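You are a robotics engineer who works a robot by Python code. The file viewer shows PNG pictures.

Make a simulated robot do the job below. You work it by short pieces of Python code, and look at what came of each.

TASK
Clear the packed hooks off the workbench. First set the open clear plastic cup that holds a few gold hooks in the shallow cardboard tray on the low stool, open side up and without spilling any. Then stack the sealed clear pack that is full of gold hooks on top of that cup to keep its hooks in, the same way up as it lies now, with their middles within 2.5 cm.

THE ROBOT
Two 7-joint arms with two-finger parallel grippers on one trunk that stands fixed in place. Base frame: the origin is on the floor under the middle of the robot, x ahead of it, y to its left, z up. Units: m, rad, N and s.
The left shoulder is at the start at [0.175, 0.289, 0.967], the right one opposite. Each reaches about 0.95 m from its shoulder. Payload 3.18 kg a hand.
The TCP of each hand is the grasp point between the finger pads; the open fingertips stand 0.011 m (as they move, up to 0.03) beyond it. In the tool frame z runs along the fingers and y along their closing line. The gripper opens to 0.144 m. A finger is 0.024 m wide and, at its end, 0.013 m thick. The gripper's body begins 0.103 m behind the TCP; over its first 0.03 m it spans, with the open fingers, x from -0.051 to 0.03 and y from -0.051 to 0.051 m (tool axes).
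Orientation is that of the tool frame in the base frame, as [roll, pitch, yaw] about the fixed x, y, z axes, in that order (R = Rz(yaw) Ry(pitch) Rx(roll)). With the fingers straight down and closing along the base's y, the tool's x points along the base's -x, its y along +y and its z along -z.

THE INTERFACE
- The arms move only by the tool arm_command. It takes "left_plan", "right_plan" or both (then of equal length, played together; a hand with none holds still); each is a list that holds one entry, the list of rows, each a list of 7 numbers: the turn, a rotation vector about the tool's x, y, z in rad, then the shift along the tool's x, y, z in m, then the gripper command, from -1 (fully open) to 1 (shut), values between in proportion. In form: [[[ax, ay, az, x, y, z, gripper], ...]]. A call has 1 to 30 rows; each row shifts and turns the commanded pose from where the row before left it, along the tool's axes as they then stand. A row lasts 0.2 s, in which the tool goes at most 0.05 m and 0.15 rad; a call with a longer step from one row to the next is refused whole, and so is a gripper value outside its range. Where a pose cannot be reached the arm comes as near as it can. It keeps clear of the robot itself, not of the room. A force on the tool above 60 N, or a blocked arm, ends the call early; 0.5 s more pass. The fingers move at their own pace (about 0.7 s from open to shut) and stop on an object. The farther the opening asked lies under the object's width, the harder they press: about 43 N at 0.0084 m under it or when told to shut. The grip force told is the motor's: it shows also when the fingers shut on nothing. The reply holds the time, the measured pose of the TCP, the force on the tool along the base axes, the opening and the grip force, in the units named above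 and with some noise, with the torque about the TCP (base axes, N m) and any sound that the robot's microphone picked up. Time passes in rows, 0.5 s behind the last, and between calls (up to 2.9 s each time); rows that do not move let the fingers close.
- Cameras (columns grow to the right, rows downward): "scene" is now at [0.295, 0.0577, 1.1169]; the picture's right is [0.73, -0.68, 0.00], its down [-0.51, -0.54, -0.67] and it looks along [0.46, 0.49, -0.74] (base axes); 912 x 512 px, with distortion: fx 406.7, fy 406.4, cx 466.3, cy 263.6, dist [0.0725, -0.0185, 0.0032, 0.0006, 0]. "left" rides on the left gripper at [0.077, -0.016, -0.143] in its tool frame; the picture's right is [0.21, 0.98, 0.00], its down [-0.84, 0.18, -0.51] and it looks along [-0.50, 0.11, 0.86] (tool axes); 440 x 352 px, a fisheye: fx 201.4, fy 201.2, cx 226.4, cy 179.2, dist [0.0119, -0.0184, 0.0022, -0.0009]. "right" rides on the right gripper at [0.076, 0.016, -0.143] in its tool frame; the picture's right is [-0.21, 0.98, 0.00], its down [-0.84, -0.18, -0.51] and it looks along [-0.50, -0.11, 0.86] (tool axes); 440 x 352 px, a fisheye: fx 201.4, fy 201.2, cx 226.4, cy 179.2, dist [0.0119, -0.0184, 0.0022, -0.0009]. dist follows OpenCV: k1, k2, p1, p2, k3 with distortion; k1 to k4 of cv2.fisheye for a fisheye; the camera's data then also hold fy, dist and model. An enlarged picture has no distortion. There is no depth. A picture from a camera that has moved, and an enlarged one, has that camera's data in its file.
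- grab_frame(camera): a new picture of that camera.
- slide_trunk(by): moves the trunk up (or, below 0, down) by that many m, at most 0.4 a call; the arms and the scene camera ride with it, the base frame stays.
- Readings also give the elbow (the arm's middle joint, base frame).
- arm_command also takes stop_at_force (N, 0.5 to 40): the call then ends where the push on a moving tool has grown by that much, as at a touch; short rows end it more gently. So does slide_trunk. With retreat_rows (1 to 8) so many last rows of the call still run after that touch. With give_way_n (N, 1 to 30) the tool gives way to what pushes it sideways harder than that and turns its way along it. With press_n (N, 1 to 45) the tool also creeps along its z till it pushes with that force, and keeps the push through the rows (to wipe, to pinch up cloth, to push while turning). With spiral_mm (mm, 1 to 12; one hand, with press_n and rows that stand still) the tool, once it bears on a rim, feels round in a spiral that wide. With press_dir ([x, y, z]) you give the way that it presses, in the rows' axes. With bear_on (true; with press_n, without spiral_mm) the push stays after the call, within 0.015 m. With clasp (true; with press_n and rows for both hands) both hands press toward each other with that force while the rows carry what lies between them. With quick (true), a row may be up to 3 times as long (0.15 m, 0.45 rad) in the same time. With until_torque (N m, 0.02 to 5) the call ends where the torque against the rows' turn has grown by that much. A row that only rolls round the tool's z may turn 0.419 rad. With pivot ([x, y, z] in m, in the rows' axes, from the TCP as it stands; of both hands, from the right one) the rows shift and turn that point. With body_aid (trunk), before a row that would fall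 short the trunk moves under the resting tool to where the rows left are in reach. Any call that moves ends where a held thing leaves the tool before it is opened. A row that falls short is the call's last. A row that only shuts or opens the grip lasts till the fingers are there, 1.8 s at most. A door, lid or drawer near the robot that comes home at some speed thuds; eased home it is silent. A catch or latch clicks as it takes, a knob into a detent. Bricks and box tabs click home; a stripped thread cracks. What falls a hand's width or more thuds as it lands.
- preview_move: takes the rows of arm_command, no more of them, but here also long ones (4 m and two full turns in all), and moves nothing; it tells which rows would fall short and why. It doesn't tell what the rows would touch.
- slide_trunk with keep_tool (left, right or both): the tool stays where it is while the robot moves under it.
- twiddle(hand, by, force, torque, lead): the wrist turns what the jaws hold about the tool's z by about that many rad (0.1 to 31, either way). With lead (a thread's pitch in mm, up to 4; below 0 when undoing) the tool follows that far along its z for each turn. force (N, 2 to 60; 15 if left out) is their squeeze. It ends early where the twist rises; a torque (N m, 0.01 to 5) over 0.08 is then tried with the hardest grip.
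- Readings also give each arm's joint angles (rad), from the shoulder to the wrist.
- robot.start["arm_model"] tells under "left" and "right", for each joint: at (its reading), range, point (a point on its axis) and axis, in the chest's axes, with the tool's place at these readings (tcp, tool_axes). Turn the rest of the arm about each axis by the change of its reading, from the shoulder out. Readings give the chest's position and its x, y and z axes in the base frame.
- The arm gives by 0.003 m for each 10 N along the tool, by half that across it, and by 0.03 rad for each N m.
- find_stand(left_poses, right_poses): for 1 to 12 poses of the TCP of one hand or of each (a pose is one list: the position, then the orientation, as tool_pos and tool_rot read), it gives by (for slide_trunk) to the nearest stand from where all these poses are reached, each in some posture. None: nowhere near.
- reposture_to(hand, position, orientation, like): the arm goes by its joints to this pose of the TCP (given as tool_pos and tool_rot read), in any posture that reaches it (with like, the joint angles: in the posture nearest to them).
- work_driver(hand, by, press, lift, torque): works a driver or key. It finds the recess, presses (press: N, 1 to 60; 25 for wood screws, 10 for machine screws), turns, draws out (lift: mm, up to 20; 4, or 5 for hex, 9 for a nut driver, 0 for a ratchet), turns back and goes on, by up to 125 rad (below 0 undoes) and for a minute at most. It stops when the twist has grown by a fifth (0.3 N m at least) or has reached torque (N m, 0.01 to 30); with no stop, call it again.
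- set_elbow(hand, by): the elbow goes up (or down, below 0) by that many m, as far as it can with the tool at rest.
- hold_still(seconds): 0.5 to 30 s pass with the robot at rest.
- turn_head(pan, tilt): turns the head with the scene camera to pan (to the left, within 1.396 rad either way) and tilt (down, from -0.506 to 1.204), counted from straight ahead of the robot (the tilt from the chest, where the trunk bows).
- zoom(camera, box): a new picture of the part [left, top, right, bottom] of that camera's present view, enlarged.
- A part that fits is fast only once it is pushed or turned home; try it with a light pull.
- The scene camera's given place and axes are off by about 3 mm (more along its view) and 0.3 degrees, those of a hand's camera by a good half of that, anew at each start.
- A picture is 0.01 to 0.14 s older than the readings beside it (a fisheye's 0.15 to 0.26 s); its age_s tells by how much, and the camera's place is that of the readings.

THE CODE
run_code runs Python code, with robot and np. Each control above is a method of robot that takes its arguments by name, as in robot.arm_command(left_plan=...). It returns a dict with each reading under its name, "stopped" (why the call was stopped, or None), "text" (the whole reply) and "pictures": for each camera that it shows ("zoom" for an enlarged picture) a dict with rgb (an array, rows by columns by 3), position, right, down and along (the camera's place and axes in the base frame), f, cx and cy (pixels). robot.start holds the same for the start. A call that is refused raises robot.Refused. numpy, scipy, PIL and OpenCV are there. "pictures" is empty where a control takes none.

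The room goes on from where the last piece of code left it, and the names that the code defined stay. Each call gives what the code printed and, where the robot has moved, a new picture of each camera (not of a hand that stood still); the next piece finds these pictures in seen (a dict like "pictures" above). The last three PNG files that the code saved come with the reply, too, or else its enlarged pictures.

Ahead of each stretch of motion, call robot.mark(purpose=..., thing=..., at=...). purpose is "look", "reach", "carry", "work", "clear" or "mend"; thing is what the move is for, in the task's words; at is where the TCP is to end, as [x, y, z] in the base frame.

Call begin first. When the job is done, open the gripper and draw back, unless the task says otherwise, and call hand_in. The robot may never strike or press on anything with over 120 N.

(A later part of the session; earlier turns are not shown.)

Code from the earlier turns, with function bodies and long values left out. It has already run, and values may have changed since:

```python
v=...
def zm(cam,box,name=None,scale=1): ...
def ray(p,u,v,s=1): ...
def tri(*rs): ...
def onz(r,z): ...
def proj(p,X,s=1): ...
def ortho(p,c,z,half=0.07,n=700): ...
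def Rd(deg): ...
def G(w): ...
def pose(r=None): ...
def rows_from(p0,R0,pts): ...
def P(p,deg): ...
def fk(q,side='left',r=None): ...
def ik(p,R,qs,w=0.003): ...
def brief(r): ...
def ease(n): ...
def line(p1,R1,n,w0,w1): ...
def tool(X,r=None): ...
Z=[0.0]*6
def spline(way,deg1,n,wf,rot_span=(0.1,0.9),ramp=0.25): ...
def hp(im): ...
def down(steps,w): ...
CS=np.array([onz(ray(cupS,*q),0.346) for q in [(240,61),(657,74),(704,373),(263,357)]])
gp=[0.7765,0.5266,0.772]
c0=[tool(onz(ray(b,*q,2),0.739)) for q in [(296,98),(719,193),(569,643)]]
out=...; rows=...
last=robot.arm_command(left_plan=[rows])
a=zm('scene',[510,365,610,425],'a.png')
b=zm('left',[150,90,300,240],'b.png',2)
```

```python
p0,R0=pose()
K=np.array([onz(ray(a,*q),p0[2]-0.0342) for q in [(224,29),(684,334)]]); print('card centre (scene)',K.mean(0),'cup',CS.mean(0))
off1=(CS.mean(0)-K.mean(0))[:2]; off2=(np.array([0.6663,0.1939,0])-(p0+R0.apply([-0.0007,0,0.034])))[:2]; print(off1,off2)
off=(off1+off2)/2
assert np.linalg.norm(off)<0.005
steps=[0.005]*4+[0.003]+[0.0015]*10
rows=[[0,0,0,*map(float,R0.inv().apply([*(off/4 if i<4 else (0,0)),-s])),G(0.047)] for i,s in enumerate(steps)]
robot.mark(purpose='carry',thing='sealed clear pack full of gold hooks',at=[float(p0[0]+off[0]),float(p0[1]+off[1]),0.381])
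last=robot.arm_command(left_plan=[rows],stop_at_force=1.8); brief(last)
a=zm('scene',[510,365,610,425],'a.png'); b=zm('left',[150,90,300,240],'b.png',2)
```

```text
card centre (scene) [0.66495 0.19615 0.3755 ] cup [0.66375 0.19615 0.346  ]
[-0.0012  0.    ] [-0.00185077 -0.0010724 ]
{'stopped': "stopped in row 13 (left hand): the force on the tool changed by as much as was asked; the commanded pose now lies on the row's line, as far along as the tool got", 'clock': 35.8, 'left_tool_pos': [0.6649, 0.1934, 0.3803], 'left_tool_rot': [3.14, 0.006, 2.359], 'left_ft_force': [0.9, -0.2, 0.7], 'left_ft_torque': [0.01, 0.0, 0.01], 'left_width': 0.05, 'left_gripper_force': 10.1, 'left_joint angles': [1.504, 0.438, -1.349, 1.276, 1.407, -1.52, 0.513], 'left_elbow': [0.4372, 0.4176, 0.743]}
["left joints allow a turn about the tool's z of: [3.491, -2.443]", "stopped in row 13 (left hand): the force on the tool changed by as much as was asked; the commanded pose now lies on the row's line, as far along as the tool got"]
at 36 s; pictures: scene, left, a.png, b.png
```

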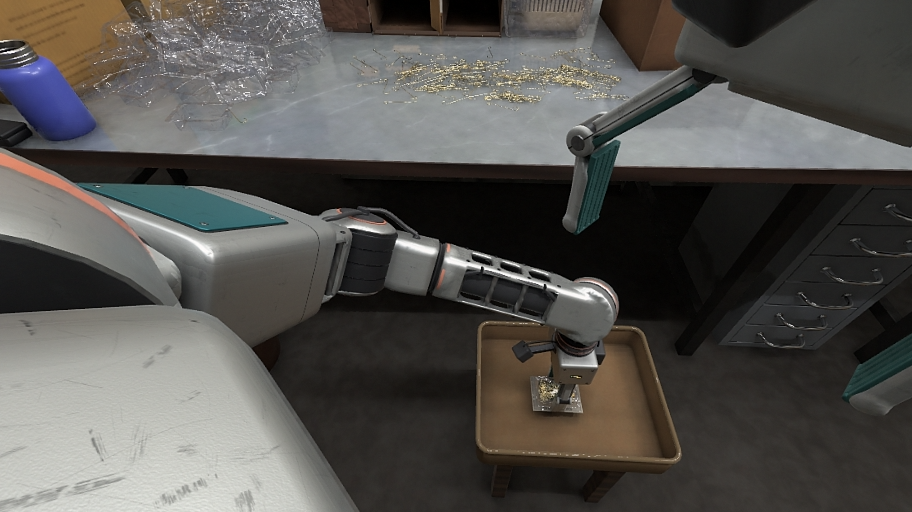

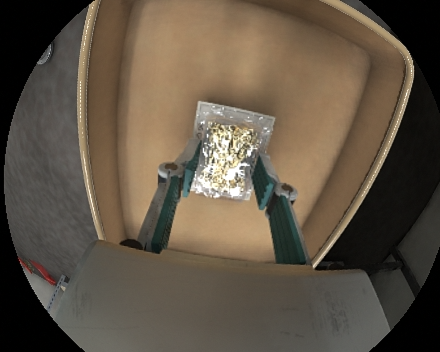

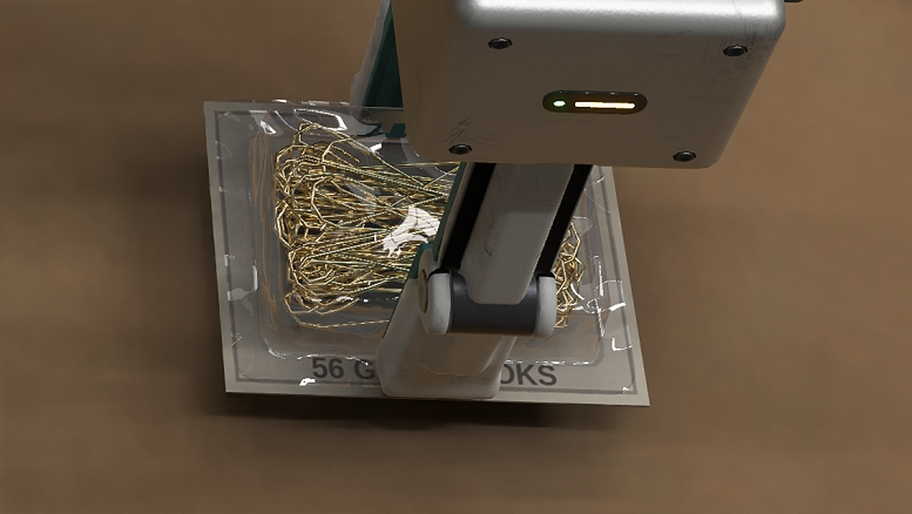

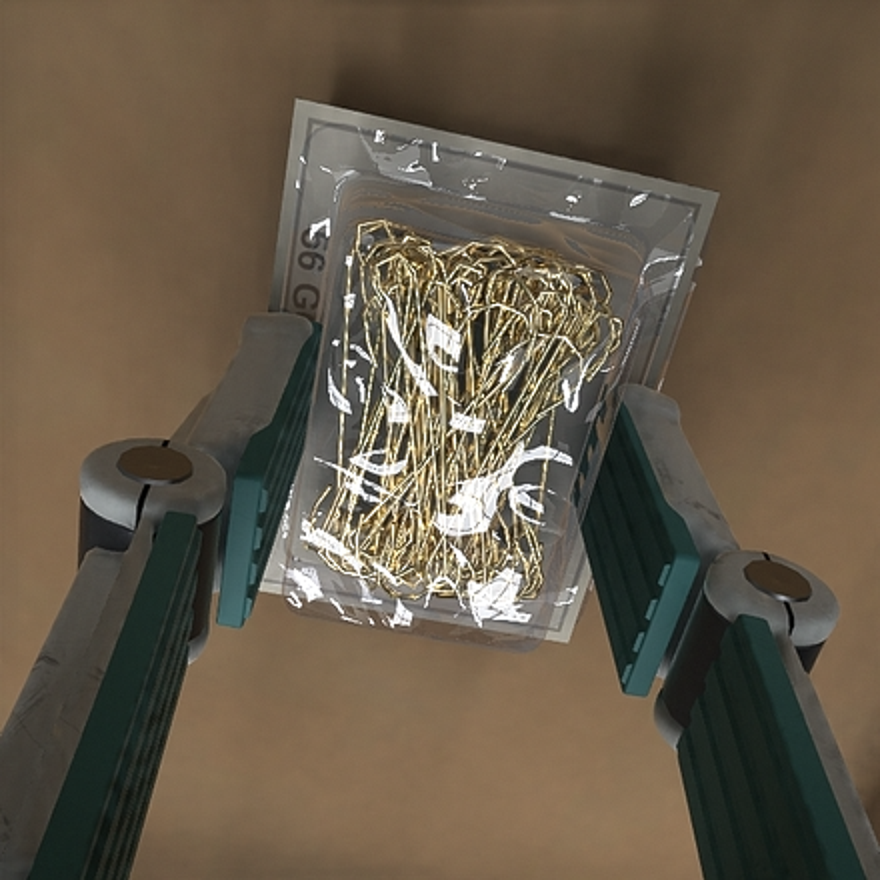

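```python
p0,R0=pose()
end=[0.625,0.255,0.58]
rows,out=spline([[p0[0],p0[1],0.42],[p0[0]-0.002,p0[1]+0.003,0.46],[0.65,0.217,0.52],end],-44.7,9,lambda u:0.08+0.064*min(1,u*1.5))
robot.mark(purpose='clear',thing='sealed clear pack full of gold hooks',at=end)
last=robot.arm_command(left_plan=[[Z+[G(0.056)],Z+[G(0.07)],Z+[G(0.08)]]+rows]); brief(last)
a=zm('scene',[510,370,600,425],'a.png')
lf=last['pictures']['left']; u,v=proj(lf,np.array([0.666,0.194,0.346]))[0]; print(u,v)
b=zm('left',[int(u-45),int(v-45),int(u+45),int(v+45)],'b.png',2)
c=zm('scene',[340,30,640,165],'c.png')
```

```text
max step 0.0327 0.002
{'stopped': None, 'clock': 39.4, 'left_tool_pos': [0.6269, 0.2559, 0.5794], 'left_tool_rot': [3.141, 0.001, 2.359], 'left_ft_force': [-0.2, -1.0, -0.5], 'left_ft_torque': [-0.01, -0.01, 0.03], 'left_width': 0.1435, 'left_gripper_force': 0.0, 'left_joint angles': [1.738, 0.787, -1.304, 1.848, 1.833, -1.915, 0.85], 'left_elbow': [0.4209, 0.5254, 0.8409]}
["left joints allow a turn about the tool's z of: [4.189, -2.094]"]
Traceback (most recent call last):
  File "code26", line 7, in <module>
    lf=last['pictures']['left']; u,v=proj(lf,np.array([0.666,0.194,0.346]))[0]; print(u,v)
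       ~~~~~~~~~~~~~~~~^^^^^^^^
KeyError: 'left'
at 39 s; pictures: scene, left, a.png
```

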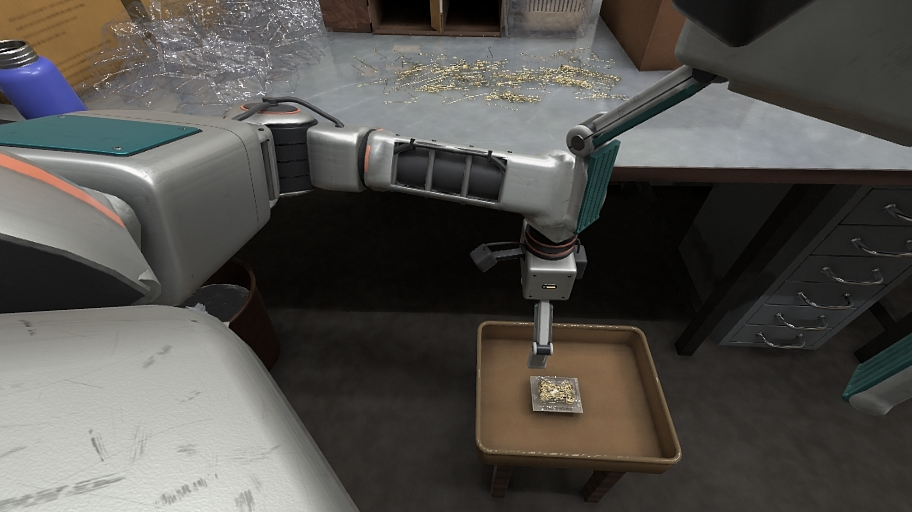

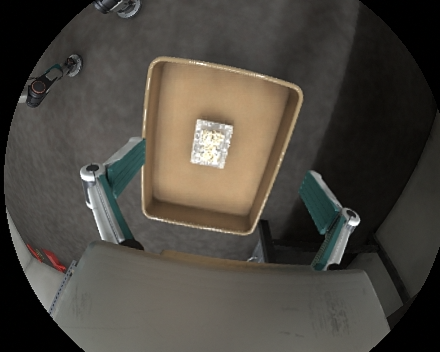

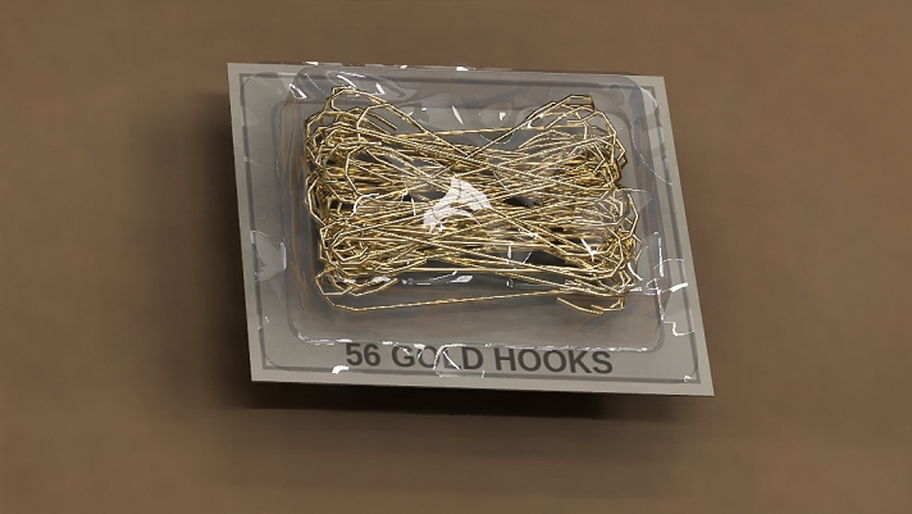

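```python
K=np.array([onz(ray(a,*q),0.347) for q in [(227,63),(663,76),(714,395),(252,380)]])
print(K.mean(0),CS.mean(0),'offset',np.linalg.norm((K.mean(0)-CS.mean(0))[:2]))
b=zm('left',[170,100,256,186],'b.png',2)
c=zm('scene',[340,30,640,165],'c.png')
```

```text
[0.660925 0.1947   0.347   ] [0.66375 0.19615 0.346  ] offset 0.0031753936763810023
at 39 s; pictures: b.png, c.png
```

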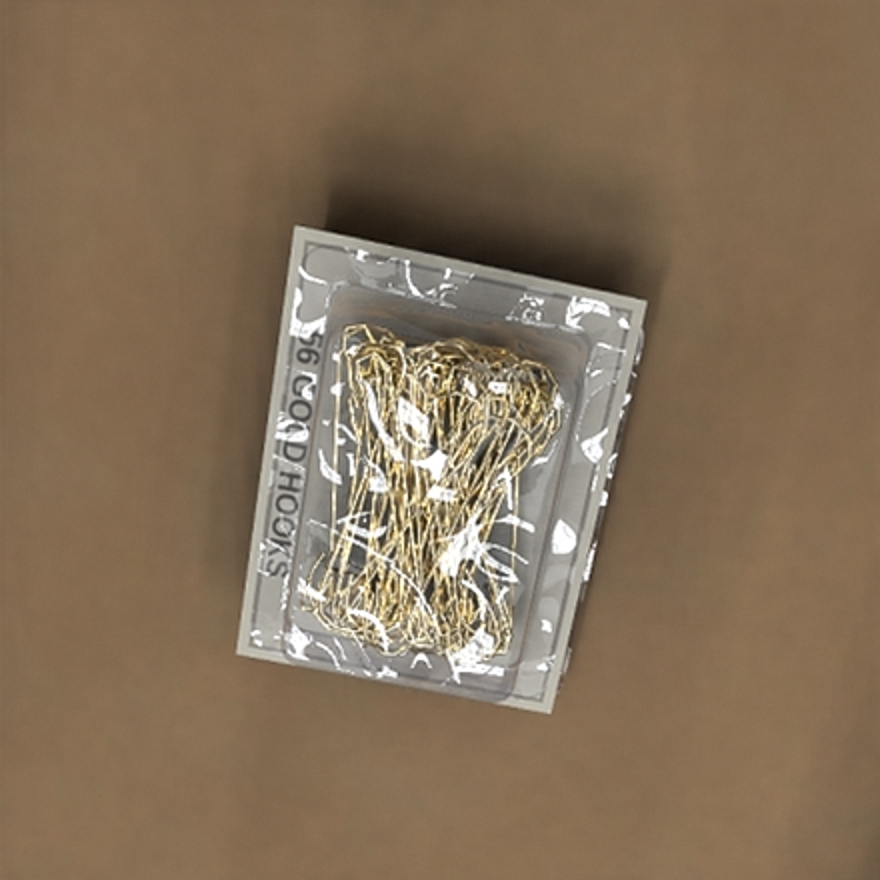

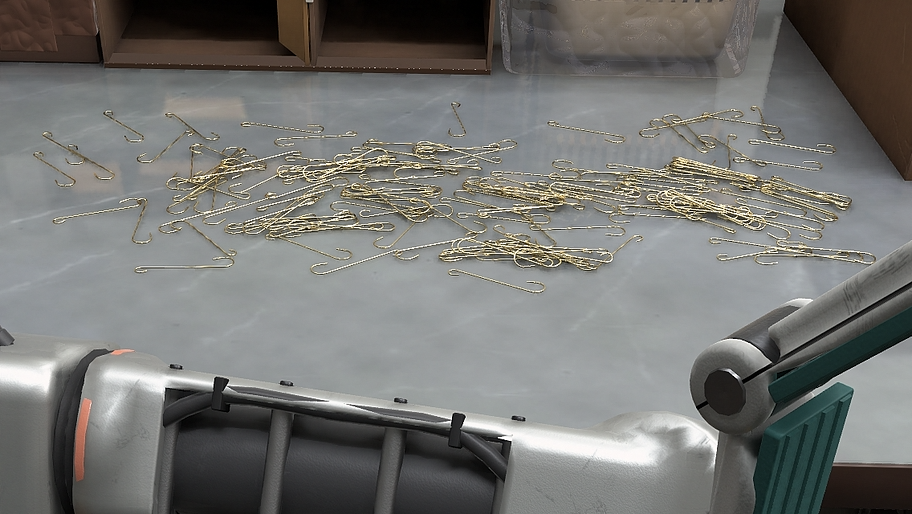

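Request:
hand_in()

```text
Handed in.
```

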